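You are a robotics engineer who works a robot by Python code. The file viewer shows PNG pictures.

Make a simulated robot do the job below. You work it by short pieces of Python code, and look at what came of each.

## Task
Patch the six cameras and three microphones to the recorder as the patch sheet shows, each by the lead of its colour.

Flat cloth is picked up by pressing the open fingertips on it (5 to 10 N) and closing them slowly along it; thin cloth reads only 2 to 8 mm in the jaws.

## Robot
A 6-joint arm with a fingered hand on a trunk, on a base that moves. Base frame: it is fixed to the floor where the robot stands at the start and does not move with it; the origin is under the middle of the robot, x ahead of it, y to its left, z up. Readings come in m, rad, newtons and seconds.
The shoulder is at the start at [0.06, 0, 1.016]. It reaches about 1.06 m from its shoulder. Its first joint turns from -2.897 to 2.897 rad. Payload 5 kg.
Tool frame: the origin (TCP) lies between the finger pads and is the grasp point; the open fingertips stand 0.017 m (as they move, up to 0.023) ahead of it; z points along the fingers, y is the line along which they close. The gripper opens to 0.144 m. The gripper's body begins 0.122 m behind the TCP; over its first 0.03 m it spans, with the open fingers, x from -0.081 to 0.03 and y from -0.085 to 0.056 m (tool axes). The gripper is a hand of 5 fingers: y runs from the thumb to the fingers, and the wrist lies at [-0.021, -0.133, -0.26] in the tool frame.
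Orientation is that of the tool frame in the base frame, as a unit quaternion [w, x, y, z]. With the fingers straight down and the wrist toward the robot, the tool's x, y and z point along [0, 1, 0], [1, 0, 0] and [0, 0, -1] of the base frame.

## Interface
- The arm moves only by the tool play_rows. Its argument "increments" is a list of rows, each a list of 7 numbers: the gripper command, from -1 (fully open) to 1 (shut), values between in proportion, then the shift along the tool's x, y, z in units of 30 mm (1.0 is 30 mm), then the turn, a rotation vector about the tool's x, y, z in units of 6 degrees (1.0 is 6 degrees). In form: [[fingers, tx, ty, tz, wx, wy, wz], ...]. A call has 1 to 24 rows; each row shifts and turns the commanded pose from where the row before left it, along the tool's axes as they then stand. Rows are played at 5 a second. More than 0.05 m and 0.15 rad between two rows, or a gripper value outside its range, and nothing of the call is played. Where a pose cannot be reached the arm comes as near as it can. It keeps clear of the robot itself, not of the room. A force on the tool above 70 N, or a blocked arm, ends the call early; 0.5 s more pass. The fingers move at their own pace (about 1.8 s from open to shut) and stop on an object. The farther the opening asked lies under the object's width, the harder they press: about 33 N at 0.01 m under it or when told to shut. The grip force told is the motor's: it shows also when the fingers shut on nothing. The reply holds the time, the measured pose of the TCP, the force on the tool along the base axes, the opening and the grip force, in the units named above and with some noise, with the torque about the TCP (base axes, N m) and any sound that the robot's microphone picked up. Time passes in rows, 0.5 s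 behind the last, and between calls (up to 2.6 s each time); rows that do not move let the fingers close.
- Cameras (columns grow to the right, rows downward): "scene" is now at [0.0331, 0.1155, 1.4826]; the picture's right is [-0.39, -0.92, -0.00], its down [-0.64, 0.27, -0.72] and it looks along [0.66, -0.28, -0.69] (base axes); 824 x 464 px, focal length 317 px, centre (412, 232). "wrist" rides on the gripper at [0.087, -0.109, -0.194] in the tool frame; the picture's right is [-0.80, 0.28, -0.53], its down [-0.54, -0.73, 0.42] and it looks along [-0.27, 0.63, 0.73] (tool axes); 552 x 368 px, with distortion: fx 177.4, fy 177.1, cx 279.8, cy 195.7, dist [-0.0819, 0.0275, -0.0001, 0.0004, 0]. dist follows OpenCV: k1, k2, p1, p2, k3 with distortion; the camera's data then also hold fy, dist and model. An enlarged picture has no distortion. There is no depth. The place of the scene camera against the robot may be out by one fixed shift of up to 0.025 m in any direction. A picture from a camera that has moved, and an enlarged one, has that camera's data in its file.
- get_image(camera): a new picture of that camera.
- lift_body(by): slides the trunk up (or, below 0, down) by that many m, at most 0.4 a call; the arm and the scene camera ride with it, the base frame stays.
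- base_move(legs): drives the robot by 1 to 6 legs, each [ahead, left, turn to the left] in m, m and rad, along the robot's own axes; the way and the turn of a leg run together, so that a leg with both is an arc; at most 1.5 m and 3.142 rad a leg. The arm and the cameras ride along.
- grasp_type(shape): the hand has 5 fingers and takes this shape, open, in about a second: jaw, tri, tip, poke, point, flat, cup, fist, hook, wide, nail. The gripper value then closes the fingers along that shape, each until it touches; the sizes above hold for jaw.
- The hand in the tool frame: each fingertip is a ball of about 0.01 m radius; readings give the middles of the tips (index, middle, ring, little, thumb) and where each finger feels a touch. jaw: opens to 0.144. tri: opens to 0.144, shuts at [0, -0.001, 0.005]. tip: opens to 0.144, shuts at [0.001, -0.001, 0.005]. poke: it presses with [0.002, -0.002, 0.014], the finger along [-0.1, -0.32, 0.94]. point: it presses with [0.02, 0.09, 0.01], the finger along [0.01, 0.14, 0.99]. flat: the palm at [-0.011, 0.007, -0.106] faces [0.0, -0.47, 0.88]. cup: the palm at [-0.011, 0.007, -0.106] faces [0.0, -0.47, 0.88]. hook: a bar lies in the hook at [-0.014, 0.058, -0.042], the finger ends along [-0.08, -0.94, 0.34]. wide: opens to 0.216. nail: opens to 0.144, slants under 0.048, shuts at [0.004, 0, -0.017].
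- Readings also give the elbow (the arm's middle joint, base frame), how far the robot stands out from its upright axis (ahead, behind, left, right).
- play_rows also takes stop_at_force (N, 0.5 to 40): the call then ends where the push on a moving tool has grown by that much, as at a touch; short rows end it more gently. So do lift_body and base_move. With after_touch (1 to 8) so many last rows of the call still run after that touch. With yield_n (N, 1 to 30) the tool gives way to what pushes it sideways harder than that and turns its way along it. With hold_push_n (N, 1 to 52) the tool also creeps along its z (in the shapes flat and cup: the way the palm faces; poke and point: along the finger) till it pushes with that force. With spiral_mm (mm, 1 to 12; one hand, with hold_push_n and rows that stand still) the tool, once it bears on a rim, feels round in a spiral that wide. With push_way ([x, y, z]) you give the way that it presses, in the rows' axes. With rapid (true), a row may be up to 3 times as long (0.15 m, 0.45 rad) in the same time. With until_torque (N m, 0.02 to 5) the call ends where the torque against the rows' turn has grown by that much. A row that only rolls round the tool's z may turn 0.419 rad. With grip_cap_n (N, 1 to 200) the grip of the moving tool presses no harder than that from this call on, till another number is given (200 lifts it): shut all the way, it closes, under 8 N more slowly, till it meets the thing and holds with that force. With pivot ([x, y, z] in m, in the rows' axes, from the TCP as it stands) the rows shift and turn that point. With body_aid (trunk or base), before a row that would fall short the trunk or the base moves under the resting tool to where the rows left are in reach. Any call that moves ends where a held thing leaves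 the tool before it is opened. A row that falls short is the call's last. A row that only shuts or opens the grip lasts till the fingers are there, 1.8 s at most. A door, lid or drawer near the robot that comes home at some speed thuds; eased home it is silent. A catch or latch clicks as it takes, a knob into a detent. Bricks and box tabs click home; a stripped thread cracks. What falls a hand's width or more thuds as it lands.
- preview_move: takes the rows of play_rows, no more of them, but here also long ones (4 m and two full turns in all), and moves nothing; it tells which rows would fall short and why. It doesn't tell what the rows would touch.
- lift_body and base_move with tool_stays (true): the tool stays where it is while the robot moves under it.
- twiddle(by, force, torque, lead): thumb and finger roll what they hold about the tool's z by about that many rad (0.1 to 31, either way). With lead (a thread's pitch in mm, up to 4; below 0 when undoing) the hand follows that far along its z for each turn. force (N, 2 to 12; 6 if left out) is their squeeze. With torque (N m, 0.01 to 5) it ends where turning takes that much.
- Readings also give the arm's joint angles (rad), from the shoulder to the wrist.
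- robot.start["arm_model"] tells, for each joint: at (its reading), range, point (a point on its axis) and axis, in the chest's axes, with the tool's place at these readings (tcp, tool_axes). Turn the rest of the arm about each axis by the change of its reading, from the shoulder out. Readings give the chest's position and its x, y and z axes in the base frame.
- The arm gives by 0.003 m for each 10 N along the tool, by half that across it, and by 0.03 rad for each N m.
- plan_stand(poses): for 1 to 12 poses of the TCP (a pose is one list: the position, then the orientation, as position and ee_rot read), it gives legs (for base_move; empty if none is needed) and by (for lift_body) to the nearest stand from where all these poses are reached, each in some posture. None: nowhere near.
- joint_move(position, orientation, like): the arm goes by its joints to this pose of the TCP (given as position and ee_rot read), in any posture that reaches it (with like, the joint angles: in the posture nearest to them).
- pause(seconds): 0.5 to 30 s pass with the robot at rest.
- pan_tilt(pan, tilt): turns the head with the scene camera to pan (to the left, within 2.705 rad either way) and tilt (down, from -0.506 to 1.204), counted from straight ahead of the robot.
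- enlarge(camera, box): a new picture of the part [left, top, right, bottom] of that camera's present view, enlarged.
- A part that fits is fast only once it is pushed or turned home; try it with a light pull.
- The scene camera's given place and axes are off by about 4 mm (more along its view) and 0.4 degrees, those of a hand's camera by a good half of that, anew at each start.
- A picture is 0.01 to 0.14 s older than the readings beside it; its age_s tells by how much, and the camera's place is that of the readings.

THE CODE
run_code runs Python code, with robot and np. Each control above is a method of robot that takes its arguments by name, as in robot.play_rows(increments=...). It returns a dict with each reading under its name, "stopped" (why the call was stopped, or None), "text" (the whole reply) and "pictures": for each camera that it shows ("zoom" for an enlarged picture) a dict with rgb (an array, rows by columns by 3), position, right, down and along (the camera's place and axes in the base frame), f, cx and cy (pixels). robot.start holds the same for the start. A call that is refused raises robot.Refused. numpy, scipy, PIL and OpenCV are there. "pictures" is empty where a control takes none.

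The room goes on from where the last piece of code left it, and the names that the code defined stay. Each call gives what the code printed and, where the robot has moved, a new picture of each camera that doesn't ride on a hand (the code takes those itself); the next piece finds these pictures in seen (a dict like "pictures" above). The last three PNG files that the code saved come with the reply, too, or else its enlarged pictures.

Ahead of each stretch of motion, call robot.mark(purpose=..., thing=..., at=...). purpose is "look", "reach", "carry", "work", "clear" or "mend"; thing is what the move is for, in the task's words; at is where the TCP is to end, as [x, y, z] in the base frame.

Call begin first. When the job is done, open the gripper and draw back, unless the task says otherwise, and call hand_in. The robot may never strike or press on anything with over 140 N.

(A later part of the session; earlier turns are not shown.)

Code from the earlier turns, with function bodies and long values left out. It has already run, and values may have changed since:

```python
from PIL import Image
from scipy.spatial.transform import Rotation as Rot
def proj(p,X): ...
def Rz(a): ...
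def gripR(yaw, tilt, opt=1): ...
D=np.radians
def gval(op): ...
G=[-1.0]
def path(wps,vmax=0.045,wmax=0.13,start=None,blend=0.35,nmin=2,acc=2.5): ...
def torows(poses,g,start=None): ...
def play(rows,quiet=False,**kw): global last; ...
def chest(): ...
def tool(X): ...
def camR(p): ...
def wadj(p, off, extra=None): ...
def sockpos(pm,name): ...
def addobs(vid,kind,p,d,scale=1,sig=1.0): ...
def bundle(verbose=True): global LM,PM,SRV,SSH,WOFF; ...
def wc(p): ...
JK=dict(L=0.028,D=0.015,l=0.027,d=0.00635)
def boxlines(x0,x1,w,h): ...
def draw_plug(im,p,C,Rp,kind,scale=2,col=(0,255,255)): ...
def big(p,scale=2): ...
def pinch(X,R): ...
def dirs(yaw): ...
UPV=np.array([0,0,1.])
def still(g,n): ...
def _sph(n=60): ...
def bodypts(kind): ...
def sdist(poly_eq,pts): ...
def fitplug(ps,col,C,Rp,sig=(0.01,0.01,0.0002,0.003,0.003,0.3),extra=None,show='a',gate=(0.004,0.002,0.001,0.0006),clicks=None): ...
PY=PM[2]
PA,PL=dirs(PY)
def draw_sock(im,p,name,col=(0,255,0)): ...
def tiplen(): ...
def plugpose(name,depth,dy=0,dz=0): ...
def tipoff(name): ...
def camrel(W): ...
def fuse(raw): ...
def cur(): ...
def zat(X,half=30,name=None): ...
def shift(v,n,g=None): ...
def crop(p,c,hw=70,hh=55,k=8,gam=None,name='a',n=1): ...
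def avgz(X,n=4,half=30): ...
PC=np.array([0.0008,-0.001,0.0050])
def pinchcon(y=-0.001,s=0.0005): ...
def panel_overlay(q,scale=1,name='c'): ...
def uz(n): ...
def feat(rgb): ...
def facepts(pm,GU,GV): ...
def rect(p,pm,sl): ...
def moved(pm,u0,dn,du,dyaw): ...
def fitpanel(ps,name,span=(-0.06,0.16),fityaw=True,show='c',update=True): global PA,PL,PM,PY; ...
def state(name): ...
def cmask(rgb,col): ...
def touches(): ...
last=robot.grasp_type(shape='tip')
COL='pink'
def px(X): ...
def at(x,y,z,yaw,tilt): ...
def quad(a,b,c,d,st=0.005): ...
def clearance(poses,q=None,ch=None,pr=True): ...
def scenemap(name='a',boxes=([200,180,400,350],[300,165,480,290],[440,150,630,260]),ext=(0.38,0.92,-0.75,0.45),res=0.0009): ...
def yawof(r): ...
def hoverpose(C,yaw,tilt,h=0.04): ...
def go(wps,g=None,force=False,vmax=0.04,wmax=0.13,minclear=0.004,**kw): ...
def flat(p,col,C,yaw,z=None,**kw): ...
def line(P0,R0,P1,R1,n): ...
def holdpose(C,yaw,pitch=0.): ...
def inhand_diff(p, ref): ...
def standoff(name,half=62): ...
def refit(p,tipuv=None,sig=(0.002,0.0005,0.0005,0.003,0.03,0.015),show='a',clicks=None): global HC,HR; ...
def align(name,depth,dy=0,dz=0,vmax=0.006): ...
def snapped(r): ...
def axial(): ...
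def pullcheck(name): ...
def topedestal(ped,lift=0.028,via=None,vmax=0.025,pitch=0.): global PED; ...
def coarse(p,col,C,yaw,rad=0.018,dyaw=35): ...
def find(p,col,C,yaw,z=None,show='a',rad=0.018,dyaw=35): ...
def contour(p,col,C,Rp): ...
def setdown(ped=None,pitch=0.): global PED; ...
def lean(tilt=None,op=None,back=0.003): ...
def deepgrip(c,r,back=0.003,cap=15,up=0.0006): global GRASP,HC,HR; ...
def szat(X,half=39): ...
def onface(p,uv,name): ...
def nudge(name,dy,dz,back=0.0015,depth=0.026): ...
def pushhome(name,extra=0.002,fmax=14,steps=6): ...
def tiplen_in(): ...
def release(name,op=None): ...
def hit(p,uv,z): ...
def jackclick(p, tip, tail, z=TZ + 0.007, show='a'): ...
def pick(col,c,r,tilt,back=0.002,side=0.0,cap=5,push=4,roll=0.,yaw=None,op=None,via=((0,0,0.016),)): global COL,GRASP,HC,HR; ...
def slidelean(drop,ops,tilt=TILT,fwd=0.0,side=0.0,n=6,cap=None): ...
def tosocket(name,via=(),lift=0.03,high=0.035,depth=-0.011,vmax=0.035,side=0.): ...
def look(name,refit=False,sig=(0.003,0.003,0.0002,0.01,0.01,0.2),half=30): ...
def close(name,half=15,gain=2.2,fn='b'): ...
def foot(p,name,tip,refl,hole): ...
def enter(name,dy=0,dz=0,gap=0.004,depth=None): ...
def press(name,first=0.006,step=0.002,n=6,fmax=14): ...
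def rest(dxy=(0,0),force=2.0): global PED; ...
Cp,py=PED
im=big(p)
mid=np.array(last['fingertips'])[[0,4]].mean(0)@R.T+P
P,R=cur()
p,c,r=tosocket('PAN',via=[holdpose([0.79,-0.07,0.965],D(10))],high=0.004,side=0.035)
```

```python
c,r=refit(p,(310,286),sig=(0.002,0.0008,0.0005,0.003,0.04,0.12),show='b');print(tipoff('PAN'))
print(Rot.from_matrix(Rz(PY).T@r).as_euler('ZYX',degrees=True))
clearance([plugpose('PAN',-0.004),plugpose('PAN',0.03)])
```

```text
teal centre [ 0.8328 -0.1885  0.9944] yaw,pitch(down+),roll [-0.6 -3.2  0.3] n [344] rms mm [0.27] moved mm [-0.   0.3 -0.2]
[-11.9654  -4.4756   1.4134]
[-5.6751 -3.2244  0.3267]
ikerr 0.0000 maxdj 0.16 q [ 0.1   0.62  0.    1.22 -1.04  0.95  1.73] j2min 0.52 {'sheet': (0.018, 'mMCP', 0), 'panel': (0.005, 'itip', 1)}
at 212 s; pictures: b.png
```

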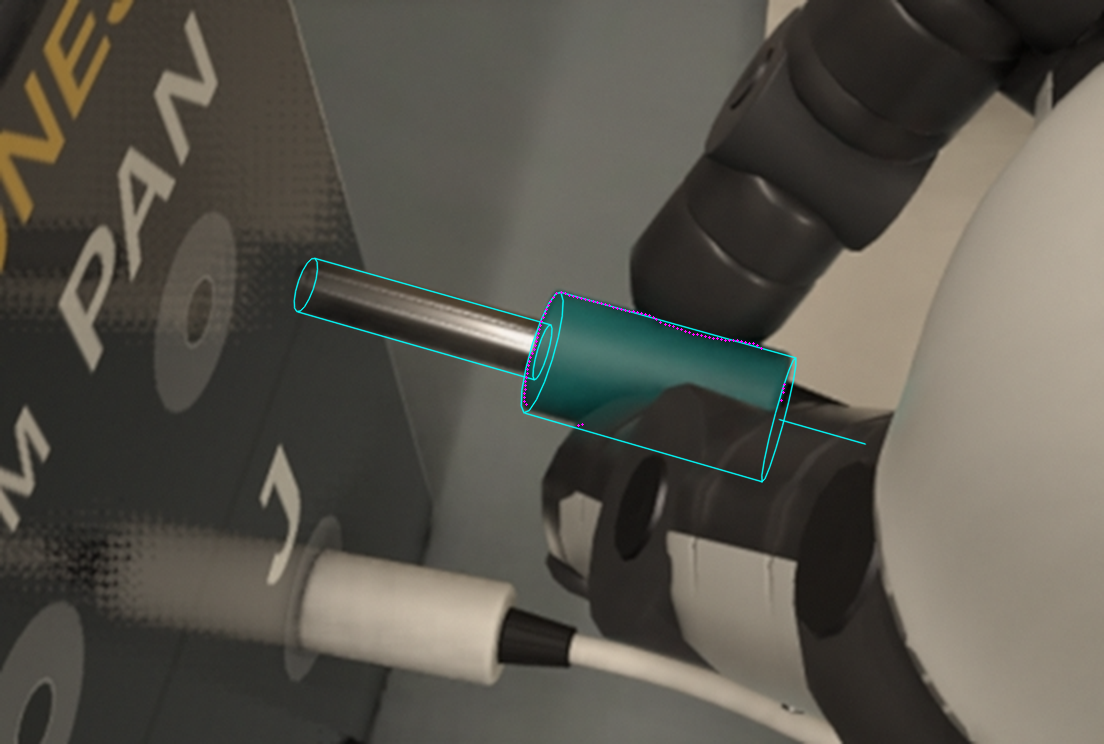

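```python
robot.mark(purpose='work',thing='teal plug into microphone socket PAN',at=list(map(float,plugpose('PAN',0.029)[0])))
align('PAN',-0.004);state('PAN');p,c,r=look('PAN');pc=close('PAN',gain=1.7)
```

```text
tip [-4.5 -0.  -0.8]
pinch-socket [-51.4   1.1   1.4] F [-1.  -0.3 -0.2] T [-0.01, -0.02, -0.04] grip 6.8 op 0.008 tips [0.002  0.0138 0.0056] [ 0.0013 -0.0149  0.0046] []
tip-socket mm [-4.   0.3 -1.3]
at 213 s; pictures: scene, a.png, b.png
```

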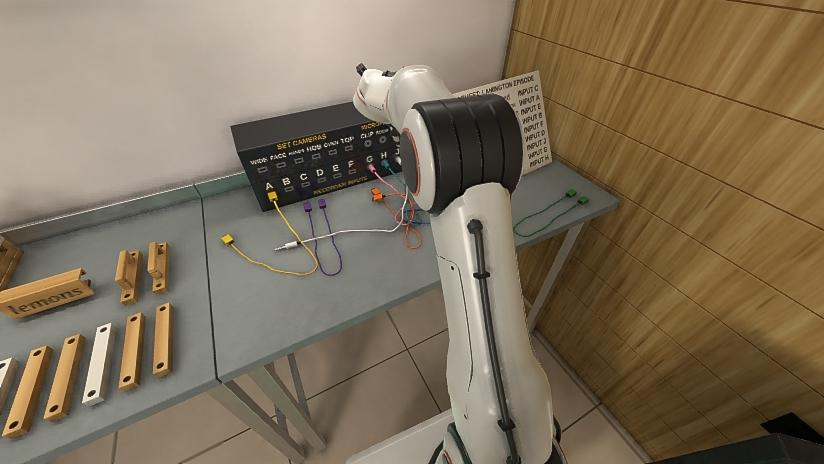

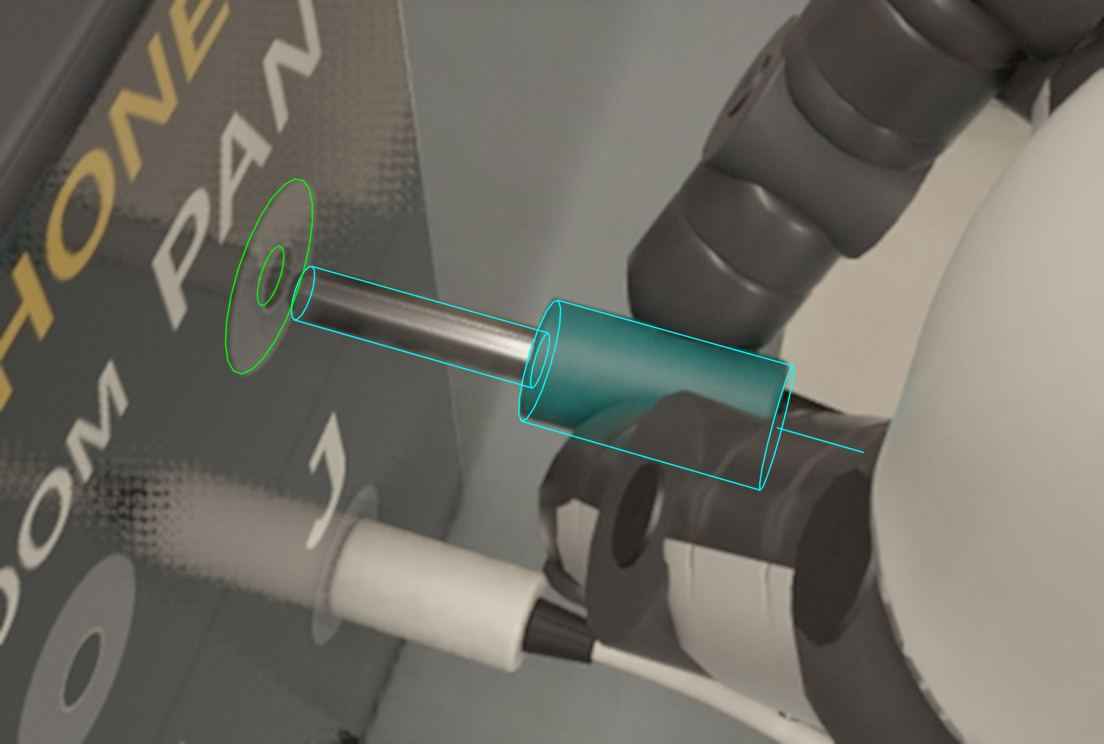

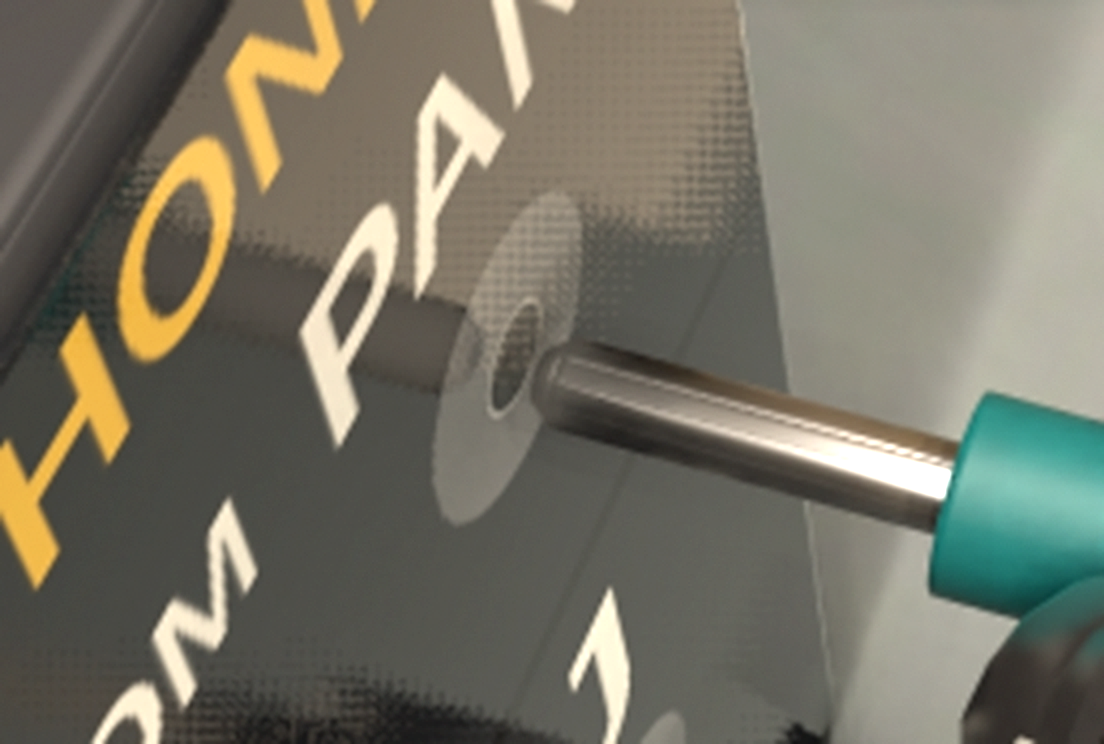

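```python
e=foot(pc,'PAN',(548,380),(472,356),(515,358))
r_=enter('PAN',-e[1]*0.9,-(e[2]-0.0005));p,c,r=look('PAN')
```

```text
foot-hole mm [-0.   0.8  0. ]
True [ 8.6 -1.2 -1.5]
pinch-socket [-38.3  -0.1   0.7] F [-0.3  0.7 -1.1] T [0.0, -0.02, -0.05] grip 8.6 op 0.0083 tips [0.0001 0.0132 0.0047] [-0.0005 -0.0134  0.0036] []
tip-socket mm [ 8.6 -0.9 -0.7]
at 216 s; pictures: scene, a.png
```

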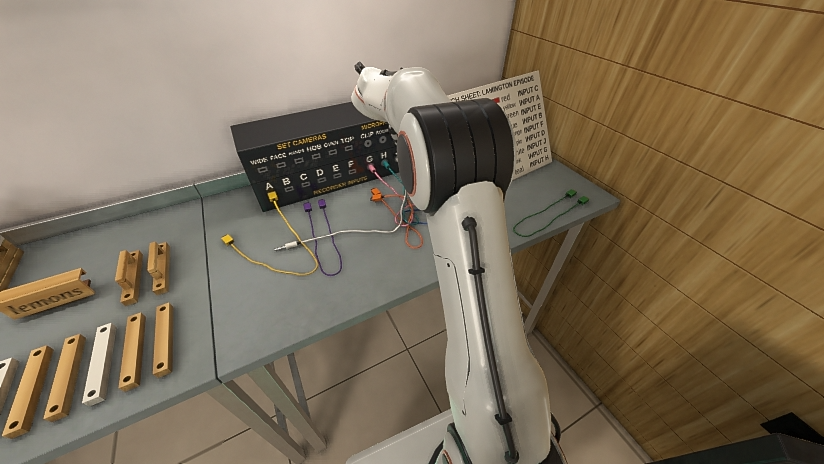

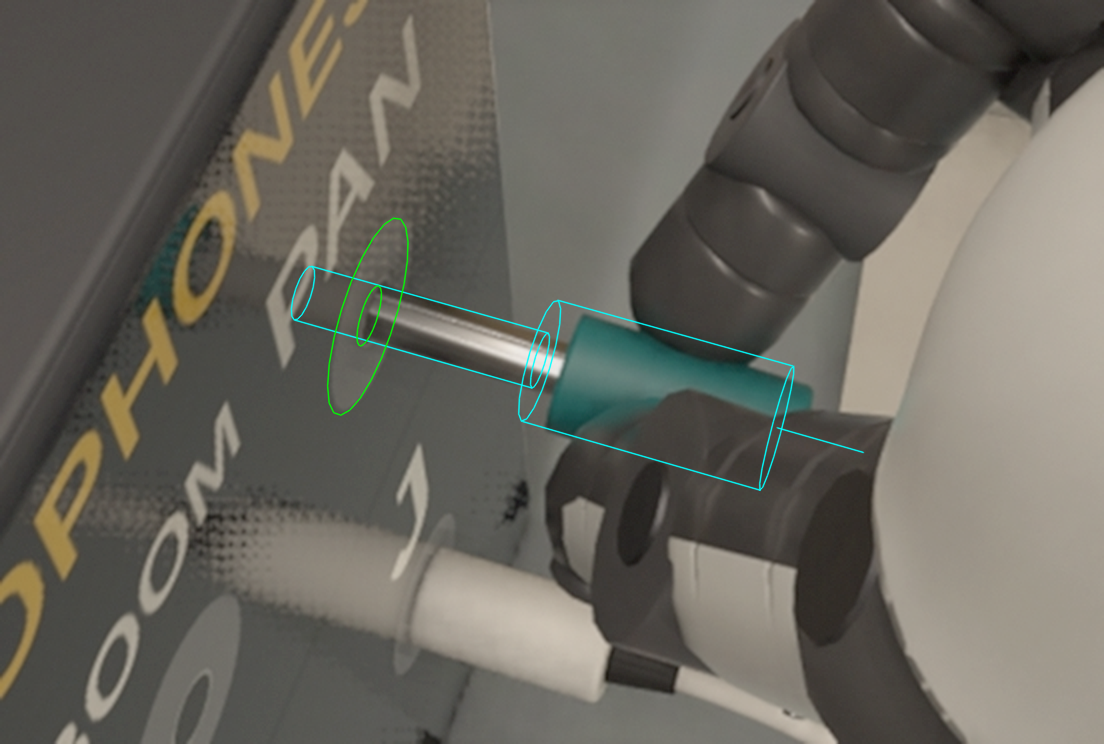

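```python
def infit(p,name,c,r,show='a',clicks=None):
    P,R=cur();mid=np.array(last['fingertips'])[[0,4]].mean(0)@R.T+P;S=sockpos(PM,name)
    def extra(c,r):
        e=r.T@(S-c);m=r.T@(mid-c);return np.array([e[1]/0.0002,e[2]/0.0002,(m[1]-0.0003)/0.0002])
    c,r=fitplug(p,COL,c,r,sig=(0.005,0.005,0.005,0.002,0.2,0.2),extra=extra,gate=(0.004,0.002,0.001,0.0006),show=show,clicks=clicks)
    print('   depth mm %.1f'%((tiplen()-(r.T@(S-c))[0])*1000),'tips mid in plug',(r.T@(mid-c)*1000).round(1),'rel. yaw,pitch',Rot.from_matrix(Rz(PY).T@r).as_euler('ZYX',degrees=True).round(1));return c,r
pz=zat(sockpos(PM,'PAN')+0.01*UPV,50);fitpanel(pz,'PAN',span=(-0.07,0.07),fityaw=False,show=None)
c1,r1=infit(p,'PAN',c-0.003*PA-0.002*UPV,r);touches()
```

```text
panel fit at PAN back -0.1 left -0.8 mm, yaw 5.10 deg, corr 0.64
teal centre [ 0.8505 -0.1878  0.991 ] yaw,pitch(down+),roll [ 5.8 -6.7 -0. ] n [307] rms mm [0.22] moved mm [ 0.4 -0.3 -1.6]
   depth mm 5.9 tips mid in plug [-1.9  0.4  6.3] rel. yaw,pitch [ 0.7 -6.7 -0. ]
   tips [[0.8495, -0.2009, 0.9968], [0.8462, -0.1745, 0.9973]] touch [(0, [0.8491, -0.1936, 0.9959]), (4, [0.8484, -0.1813, 0.9952])]
at 219 s; pictures: a.png
```

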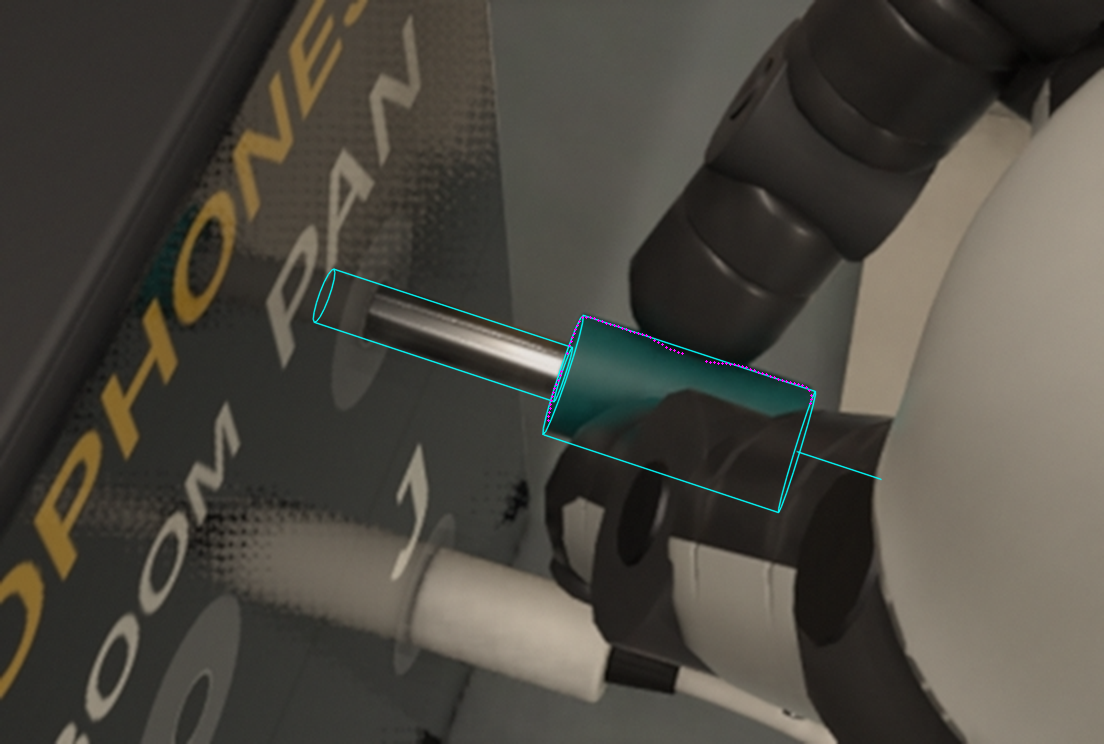

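```python
P,R=cur();HC,HR=R.T@(c1-P),R.T@r1
robot.mark(purpose='mend',thing='teal plug wedged in PAN, level it',at=list(map(float,plugpose('PAN',0.018)[0])))
ps=path([plugpose('PAN',0.0065,dz=0.0004)],vmax=0.004,wmax=0.06);clearance(ps+[plugpose('PAN',0.02)])
play(torows(ps,1),quiet=True);state('PAN')
r_=play(shift(PA*0.012,4),stop_at_force=3,quiet=True);print(bool(r_['stopped']));state('PAN')
P,R=cur();p=zat(P+R@(HC+HR[:,0]*0.012));P,R=cur();c1,r1=infit(p,'PAN',P+R@HC,R@HR)
```

```text
ikerr 0.0000 maxdj 0.08 q [ 0.09  0.68  0.    1.07 -1.02  1.15  1.52] j2min 0.57 {'sheet': (0.021, 'mMCP', 0), 'panel': (0.012, 'itip', 4)}
pinch-socket [-35.6  -0.6   8.4] F [-0.6  0.1  0.8] T [-0.02, 0.01, 0.03] grip 4.8 op 0.0063 tips [0.0027 0.0101 0.0049] [ 0.0008 -0.01    0.0025] []
True
pinch-socket [-29.5   0.2   7.3] F [0.3 0.4 1. ] T [-0.01, -0.02, 0.0] grip 5.1 op 0.0063 tips [0.0026 0.0088 0.0048] [ 0.0008 -0.0085  0.003 ] []
teal centre [ 0.8582 -0.1878  0.9964] yaw,pitch(down+),roll [ 7.   1.8 -0.3] n [0] rms mm [-1] moved mm [-0.  -0.2 -0.7]
   depth mm 13.8 tips mid in plug [-0.5  0.3  8. ] rel. yaw,pitch [ 1.9  1.8 -0.3]
at 222 s; pictures: scene, a.png
```

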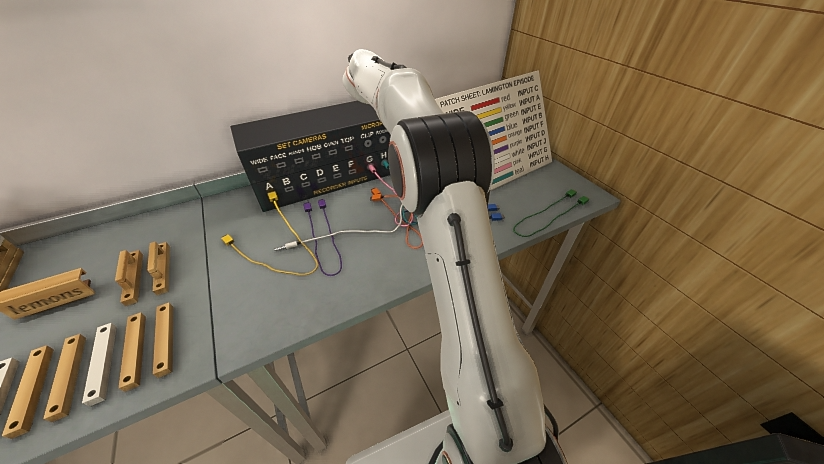

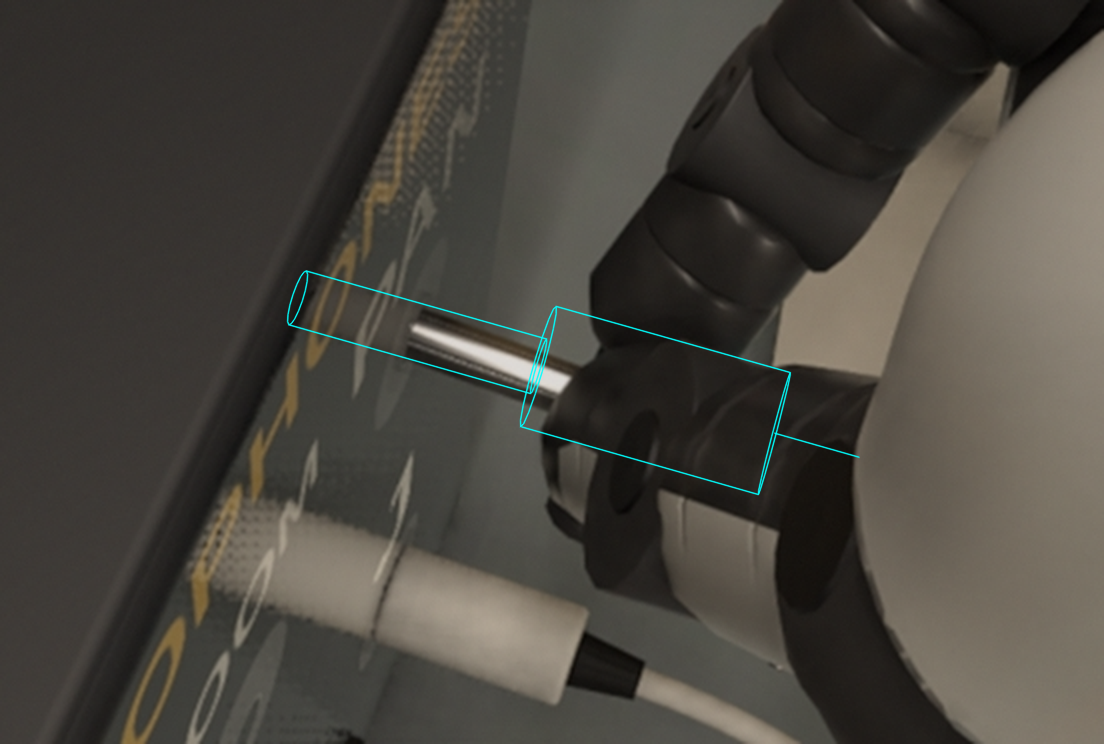

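```python
S=sockpos(PM,'PAN');tg=pinch(S-0.043*PA+0.006*UPV+0.001*PL,gripR(PY,D(36)))
robot.mark(purpose='mend',thing='teal plug hanging in PAN, grip anew',at=list(map(float,tg[0])))
ps=path([tg],vmax=0.008,wmax=0.1);clearance(ps)
play(still(gval(0.022),1)+torows(ps,gval(0.022)),quiet=True);state('PAN')
p=zat(S-0.03*PA,30)
def hangfit(p,name,depth,pitch=-7,show='a',clicks=None,yaw=0):
    S=sockpos(PM,name);r=Rz(PY+D(yaw))@Rot.from_rotvec([0,D(pitch),0]).as_matrix();c=S-r[:,0]*(tiplen()-depth)
    def extra(c,r):
        e=r.T@(S-c);return np.array([e[1]/0.0002,e[2]/0.0002])
    c,r=fitplug(p,COL,c,r,sig=(0.005,0.005,0.005,0.002,0.1,0.03),extra=extra,gate=(0.004,0.002,0.001,0.0006),show=show,clicks=clicks)
    print('   depth mm %.1f'%((tiplen()-(r.T@(S-c))[0])*1000),'rel. yaw,pitch',Rot.from_matrix(Rz(PY).T@r).as_euler('ZYX',degrees=True).round(1));return c,r
c1,r1=hangfit(p,'PAN',0.006)
```

```text
ikerr 0.0000 maxdj 0.13 q [ 0.12  0.5   0.    1.43 -1.09  0.8   1.93] j2min 0.50 {'sheet': (0.018, 'mMCP', 3), 'panel': (0.02, 'itip', 0)}
pinch-socket [-42.    0.9   4.3] F [ 0.1 -1.2 -0.7] T [0.02, 0.02, 0.03] grip 0.1 op 0.0237 tips [0.001  0.0195 0.0051] [-0.0002 -0.022   0.0041] []
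teal centre [ 0.8551 -0.1897  0.9846] yaw,pitch(down+),roll [  9.9 -18.4  -1.1] n [496] rms mm [0.23] moved mm [ 3.5 -2.6 -6.8]
   depth mm 8.7 rel. yaw,pitch [  4.8 -18.4  -1.1]
at 224 s; pictures: scene, a.png
```

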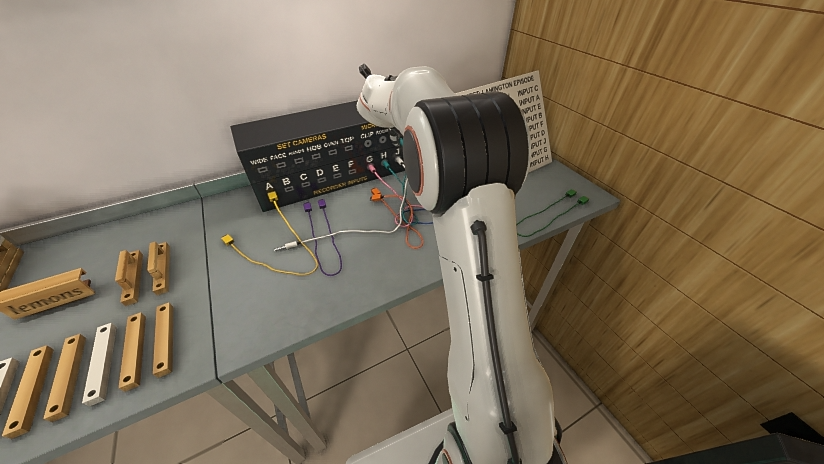

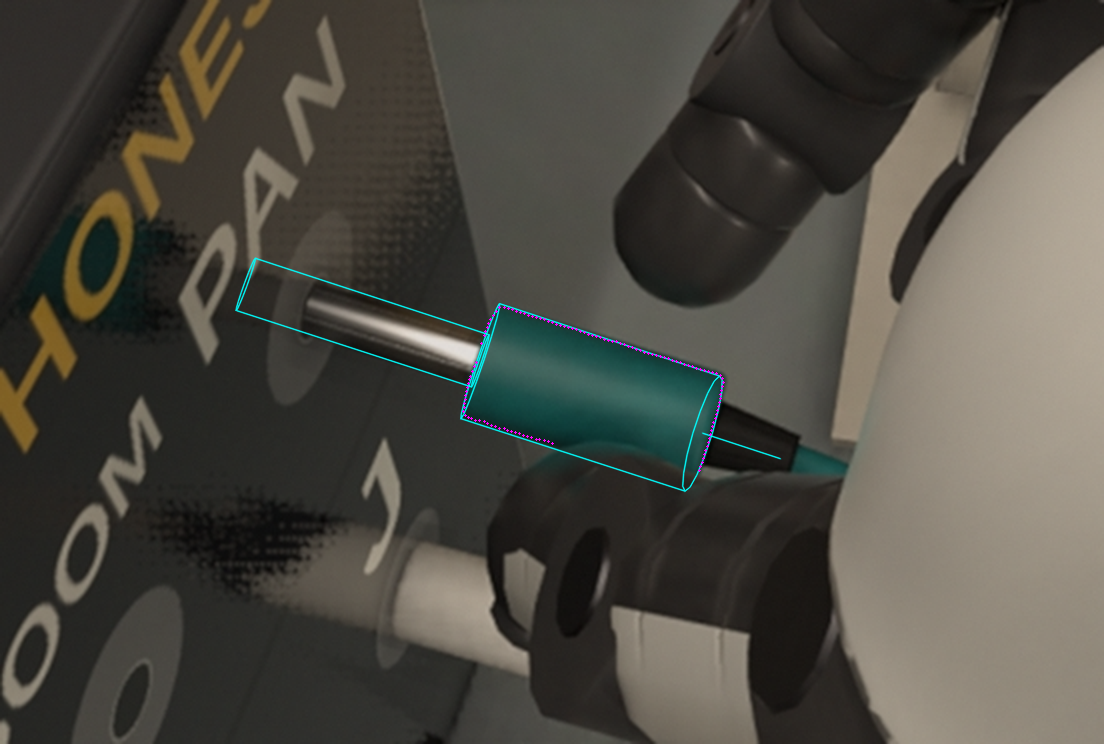

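```python
s=szat(S-0.03*PA,20);im=big(s);Image.fromarray(im).save('b.png');draw_plug(im,s,c1,r1,'j');draw_sock(im,s,'PAN');draw_plug(im,s,sockpos(PM,'J')-0.014*PA,Rz(PY),'j',col=(255,255,0));Image.fromarray(im).save('a.png')
```

```text
at 224 s; pictures: b.png, a.png
```

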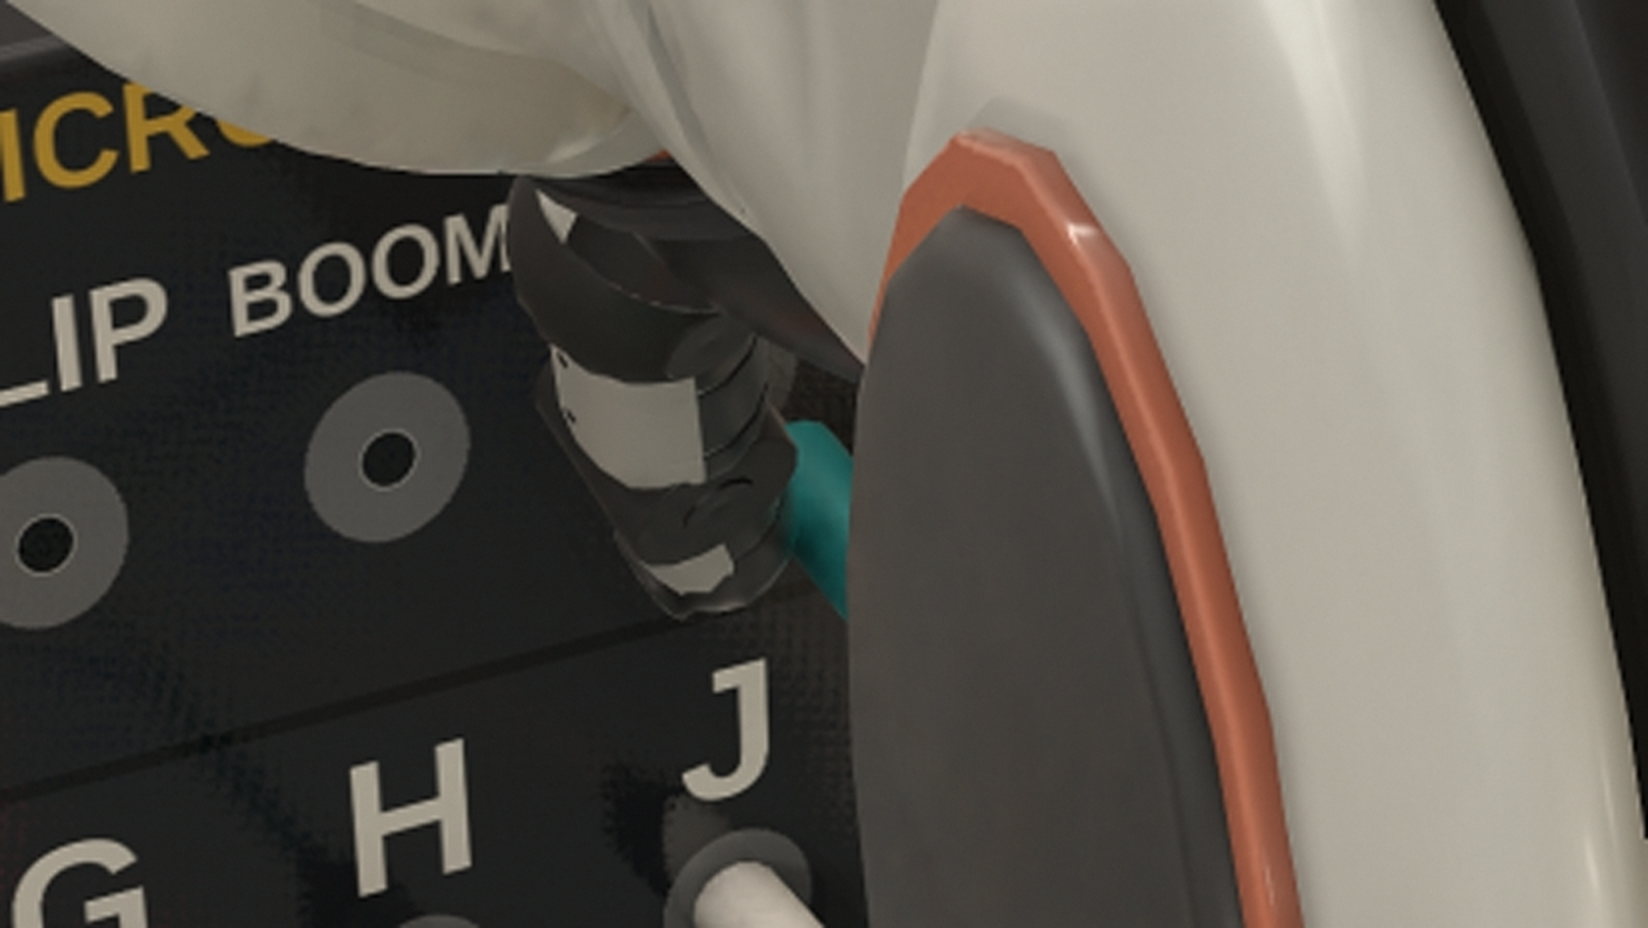

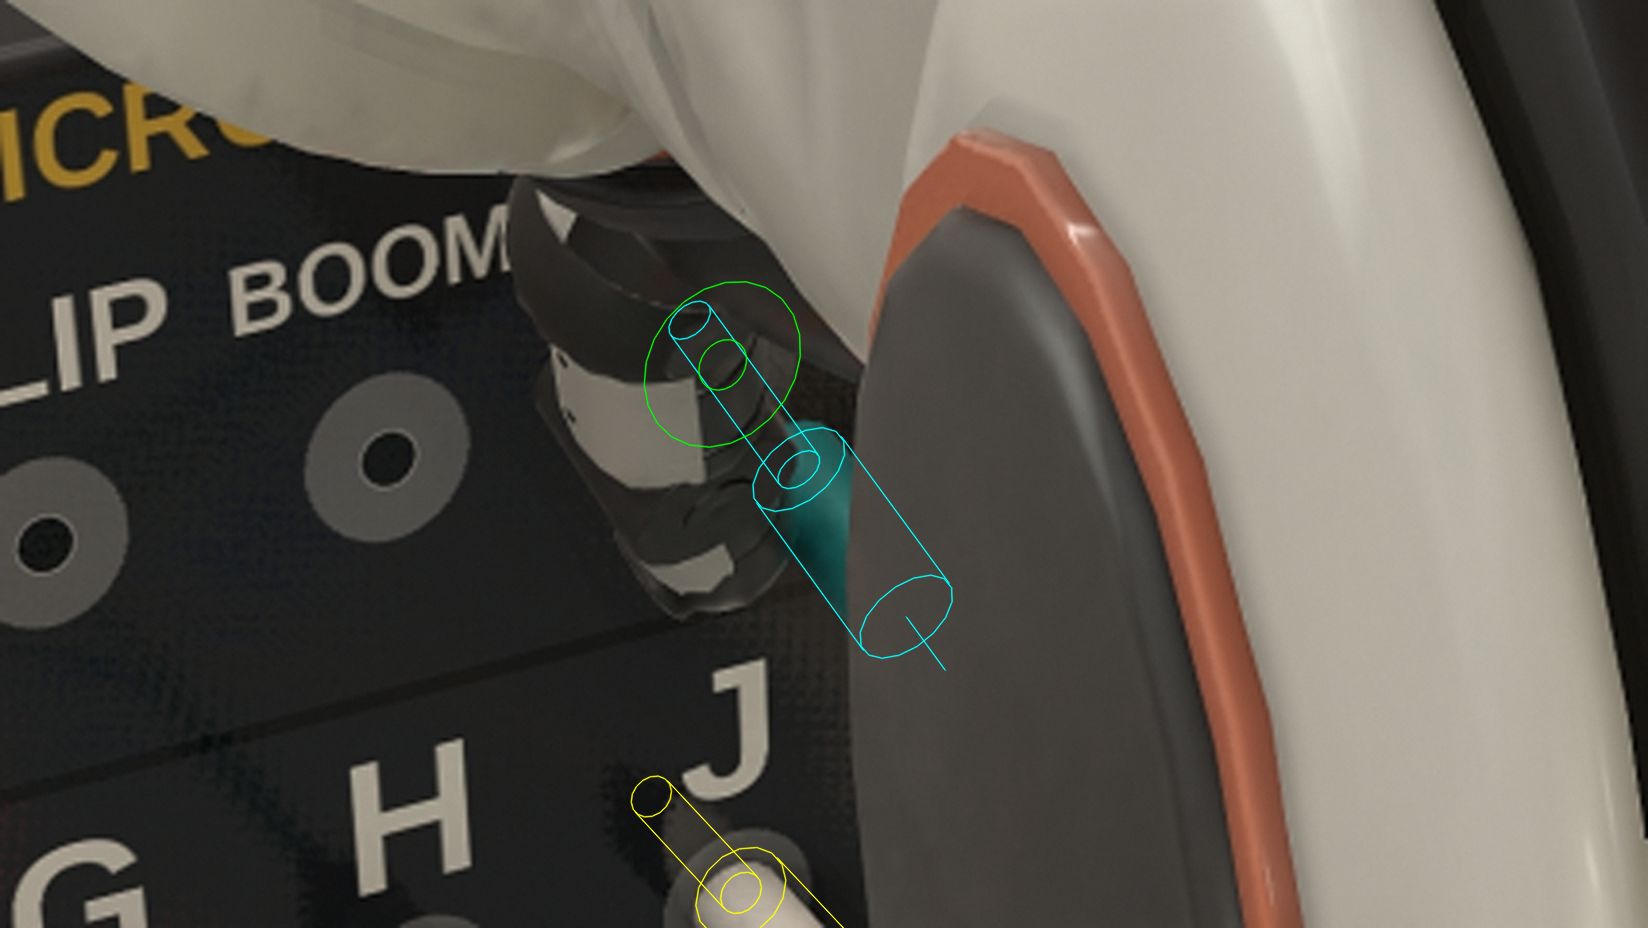

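```python
s2=dict(s);u=proj(s,sockpos(PM,'BOOM'));print(u*2);s2['cx']=s['cx']+(388/2-u[0]);s2['cy']=s['cy']+(458/2-u[1])
for Dm in (0.014,0.0135):
    JK['D']=Dm
    hangfit(p,'PAN',0.008,pitch=-10,show=None)
    c1,r1=hangfit([p,s2],'PAN',0.008,pitch=-10,show='ab')
JK['D']=0.014
```

```text
[391.7423 447.991 ]
teal centre [ 0.8552 -0.1898  0.9844] yaw,pitch(down+),roll [ 10.1 -18.7  -1.2] n [496] rms mm [0.23] moved mm [ 1.2 -2.8 -5.2]
   depth mm 8.7 rel. yaw,pitch [  5.  -18.7  -1.2]
teal centre [ 0.8532 -0.1872  0.9898] yaw,pitch(down+),roll [ 5.3 -9.5 -0. ] n [438, 85] rms mm [0.2  0.09] moved mm [0.5 0.1 0.3]
   depth mm 8.5 rel. yaw,pitch [ 0.2 -9.5 -0. ]
teal centre [ 0.8549 -0.1896  0.9854] yaw,pitch(down+),roll [  9.7 -17.2  -1.1] n [502] rms mm [0.15] moved mm [ 1.2 -2.5 -4.2]
   depth mm 8.8 rel. yaw,pitch [  4.6 -17.2  -1.1]
teal centre [ 0.8532 -0.1874  0.9901] yaw,pitch(down+),roll [ 5.4 -9.  -0. ] n [496, 148] rms mm [0.13 0.16] moved mm [ 0.5 -0.1  0.6]
   depth mm 8.5 rel. yaw,pitch [ 0.3 -9.  -0. ]
at 224 s; pictures: a.png, b.png
```

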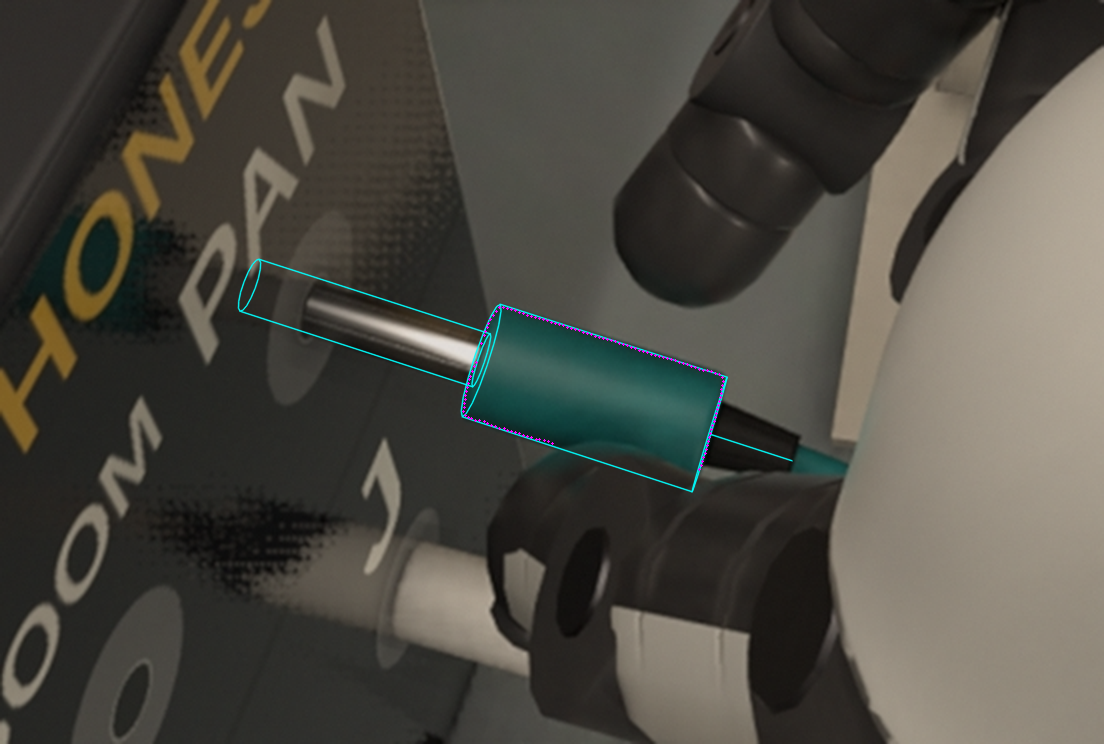

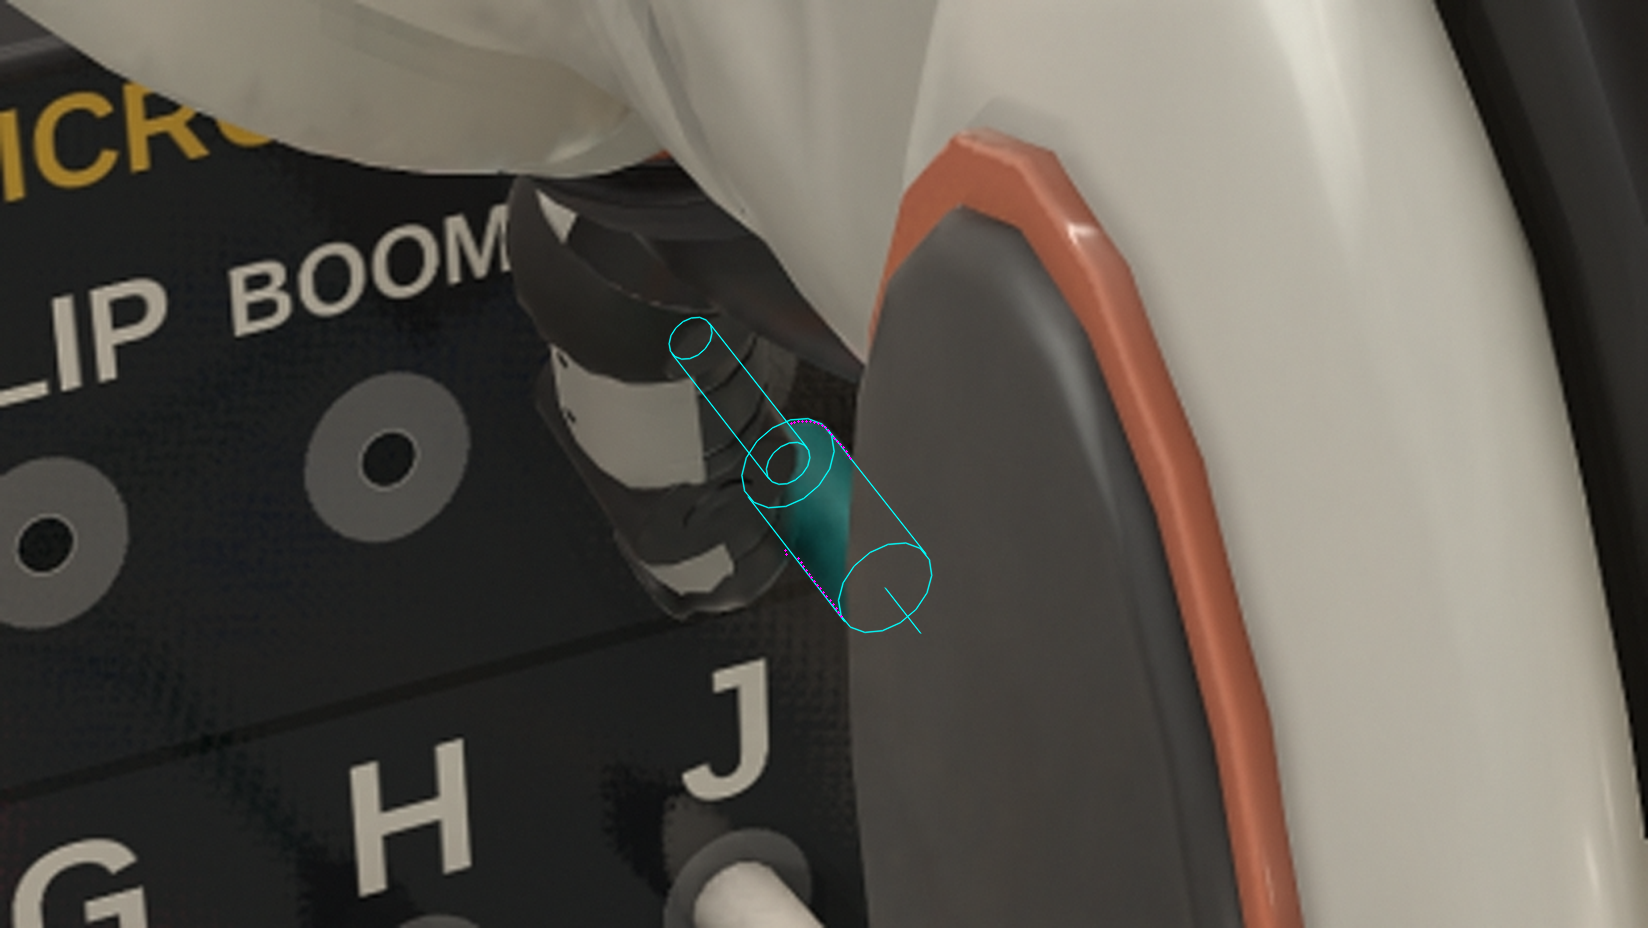

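```python
JK['D']=0.0135
def takehang(name,c1,r1,back=0.005,tilt=36,cap=16,low=0.0014):
    global HC,HR
    pit=Rot.from_matrix(Rz(PY).T@r1).as_euler('ZYX')[1]
    X=c1-back*r1[:,0]-low*r1[:,2]+0.0008*PL;tg=pinch(X,gripR(PY,D(tilt)-pit))
    ps=path([tg],vmax=0.007,wmax=0.1);clearance(ps);play(torows(ps,G[0]),quiet=True)
    P,R=cur();e=X-(P+R@PC);print('   off mm',(e*1000).round(1))
    play((shift(e,1) if np.linalg.norm(e)>0.0012 else [])+still(1,2),grip_cap_n=cap,quiet=True);state(name)
    p=zat(c1+0.012*r1[:,0]);c,r=infit(p,name,c1,r1);P,R=cur();HC,HR=R.T@(c-P),R.T@r;return c,r
c2,r2=takehang('PAN',c1,r1)
```

```text
ikerr 0.0000 maxdj 0.16 q [ 0.13  0.47  0.    1.58 -1.35  0.61  2.38] j2min 0.47 {'sheet': (0.018, 'mMCP', 0), 'panel': (0.026, 'itip', 3)}
   off mm [1.2 0.4 0.6]
pinch-socket [-38.6   0.6  -8.2] F [ 0.7  0.7 -0.7] T [0.04, 0.03, -0.01] grip 15.8 op 0.0096 tips [0.0022 0.0142 0.0063] [ 0.0008 -0.0141  0.0037] []
teal centre [ 0.8525 -0.1876  0.9898] yaw,pitch(down+),roll [ 6.  -8.9 -0.1] n [400] rms mm [0.19] moved mm [-0.8 -0.2 -0.1]
   depth mm 7.7 tips mid in plug [-3.6  0.3 -1.6] rel. yaw,pitch [ 0.9 -8.9 -0.1]
at 227 s; pictures: scene, a.png
```

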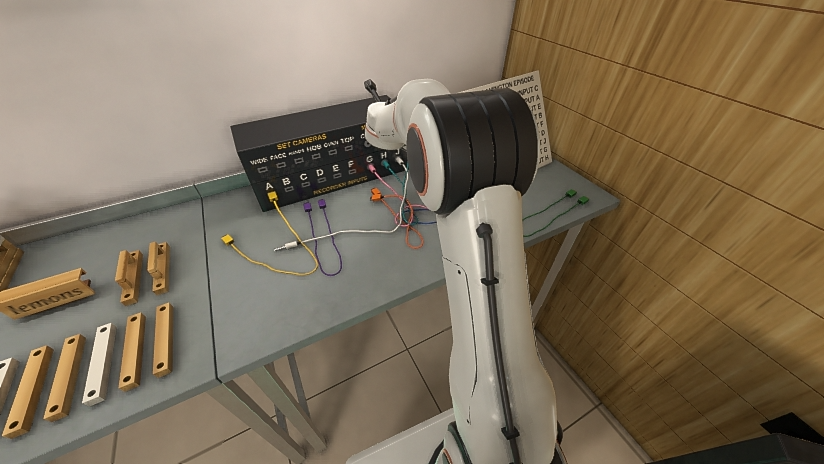

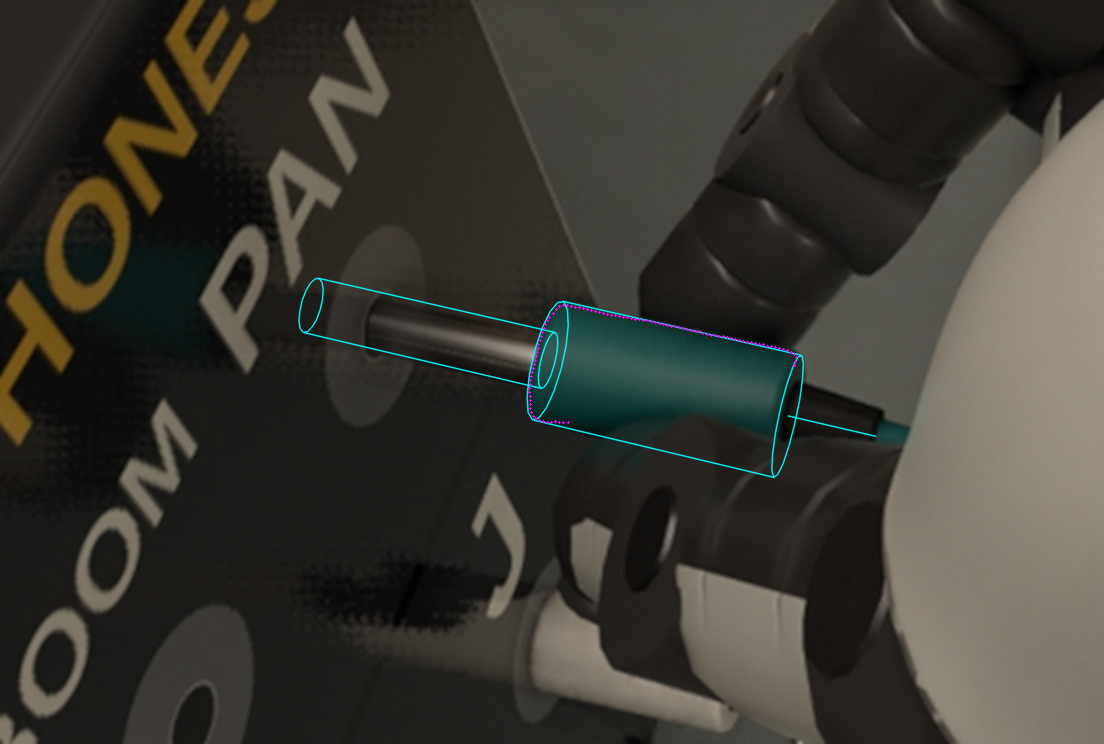

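```python
robot.mark(purpose='work',thing='teal plug home into PAN',at=list(map(float,plugpose('PAN',0.029)[0])))
ps=path([plugpose('PAN',0.009,dz=-0.0002)],vmax=0.004,wmax=0.07);play(torows(ps,1),quiet=True);state('PAN')
def sidefix(k=0.0004,thr=0.9):
    F=np.array([PA,PL,UPV])@np.array(last['ft_force']);cor=np.clip(F[1:]*np.where(np.abs(F[1:])>thr,k,0),-0.0012,0.0012);return PL*cor[0]+UPV*cor[1]
def press(name,steps=(0.006,),step=0.002,n=8,fmax=14):
    ok=False
    for d in (list(steps)+[step]*n)[:n+1]:
        r_=play(shift(PA*d+sidefix(),max(1,int(round(d/0.003)))),quiet=True);state(name);ok=snapped(r_)
        if ok or -axial()>fmax: break
    print('snap' if ok else 'NO SNAP');return ok
ok=press('PAN',(0.007,0.007,0.005))
if ok: print('holds',pullcheck('PAN'))
p,c,r=look('PAN')
```

```text
pinch-socket [-39.5   2.7  -0.5] F [ 0.3 -0.1 -1.2] T [-0.01, 0.0, -0.05] grip 16.2 op 0.0096 tips [0.0022 0.0142 0.0063] [-0.0002 -0.015   0.0045] []
pinch-socket [-32.6   1.1  -2.4] F [-3.9 -0.8 -1.1] T [-0.01, 0.02, -0.04] grip 16.5 op 0.0096 tips [0.0022 0.0142 0.0063] [-0.0002 -0.015   0.0045] []
pinch-socket [-27.5   0.9  -2.9] F [-9.2  0.2 -1.4] T [0.02, 0.06, -0.03] grip 16.5 op 0.0096 tips [0.0012 0.0141 0.0052] [-0.0015 -0.0151  0.004 ] []
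pinch-socket [-22.1   0.9  -2.2] F [-9.5  0.7 -0.8] T [0.0, -0.01, -0.07] grip 15.8 op 0.0095 tips [0.0012 0.0141 0.0052] [-0.0015 -0.0151  0.004 ] []
pinch-socket [-19.8   1.1  -0.8] F [-9.   0.3 -1.3] T [-0.01, 0.01, -0.02] grip 16.3 op 0.0096 tips [0.0012 0.0141 0.0052] [-0.0015 -0.0151  0.004 ] []
pinch-socket [-19.   -0.2  -3. ] F [-9.   1.1  0.8] T [0.01, 0.0, 0.0] grip 15.4 op 0.0096 tips [0.0012 0.0141 0.0052] [ 0.0006 -0.0151  0.0044] []
pinch-socket [-16.2  -0.   -2.1] F [-9.5  0.3  0.2] T [0.01, 0.02, -0.04] grip 15.7 op 0.0096 tips [0.0012 0.0141 0.0052] [ 0.0006 -0.0151  0.0044] ['heard: snap']
snap
pinch-socket [-17.7   1.8  -2.4] F [ 2.4 -1.1 -2.4] T [-0.03, 0.02, 0.01] grip 15.8 op 0.0095 tips [0.0012 0.0141 0.0052] [ 0.0011 -0.0153  0.0043] []
holds True
tip-socket mm [29.1  0.8 -0.8]
at 234 s; pictures: scene, a.png
```

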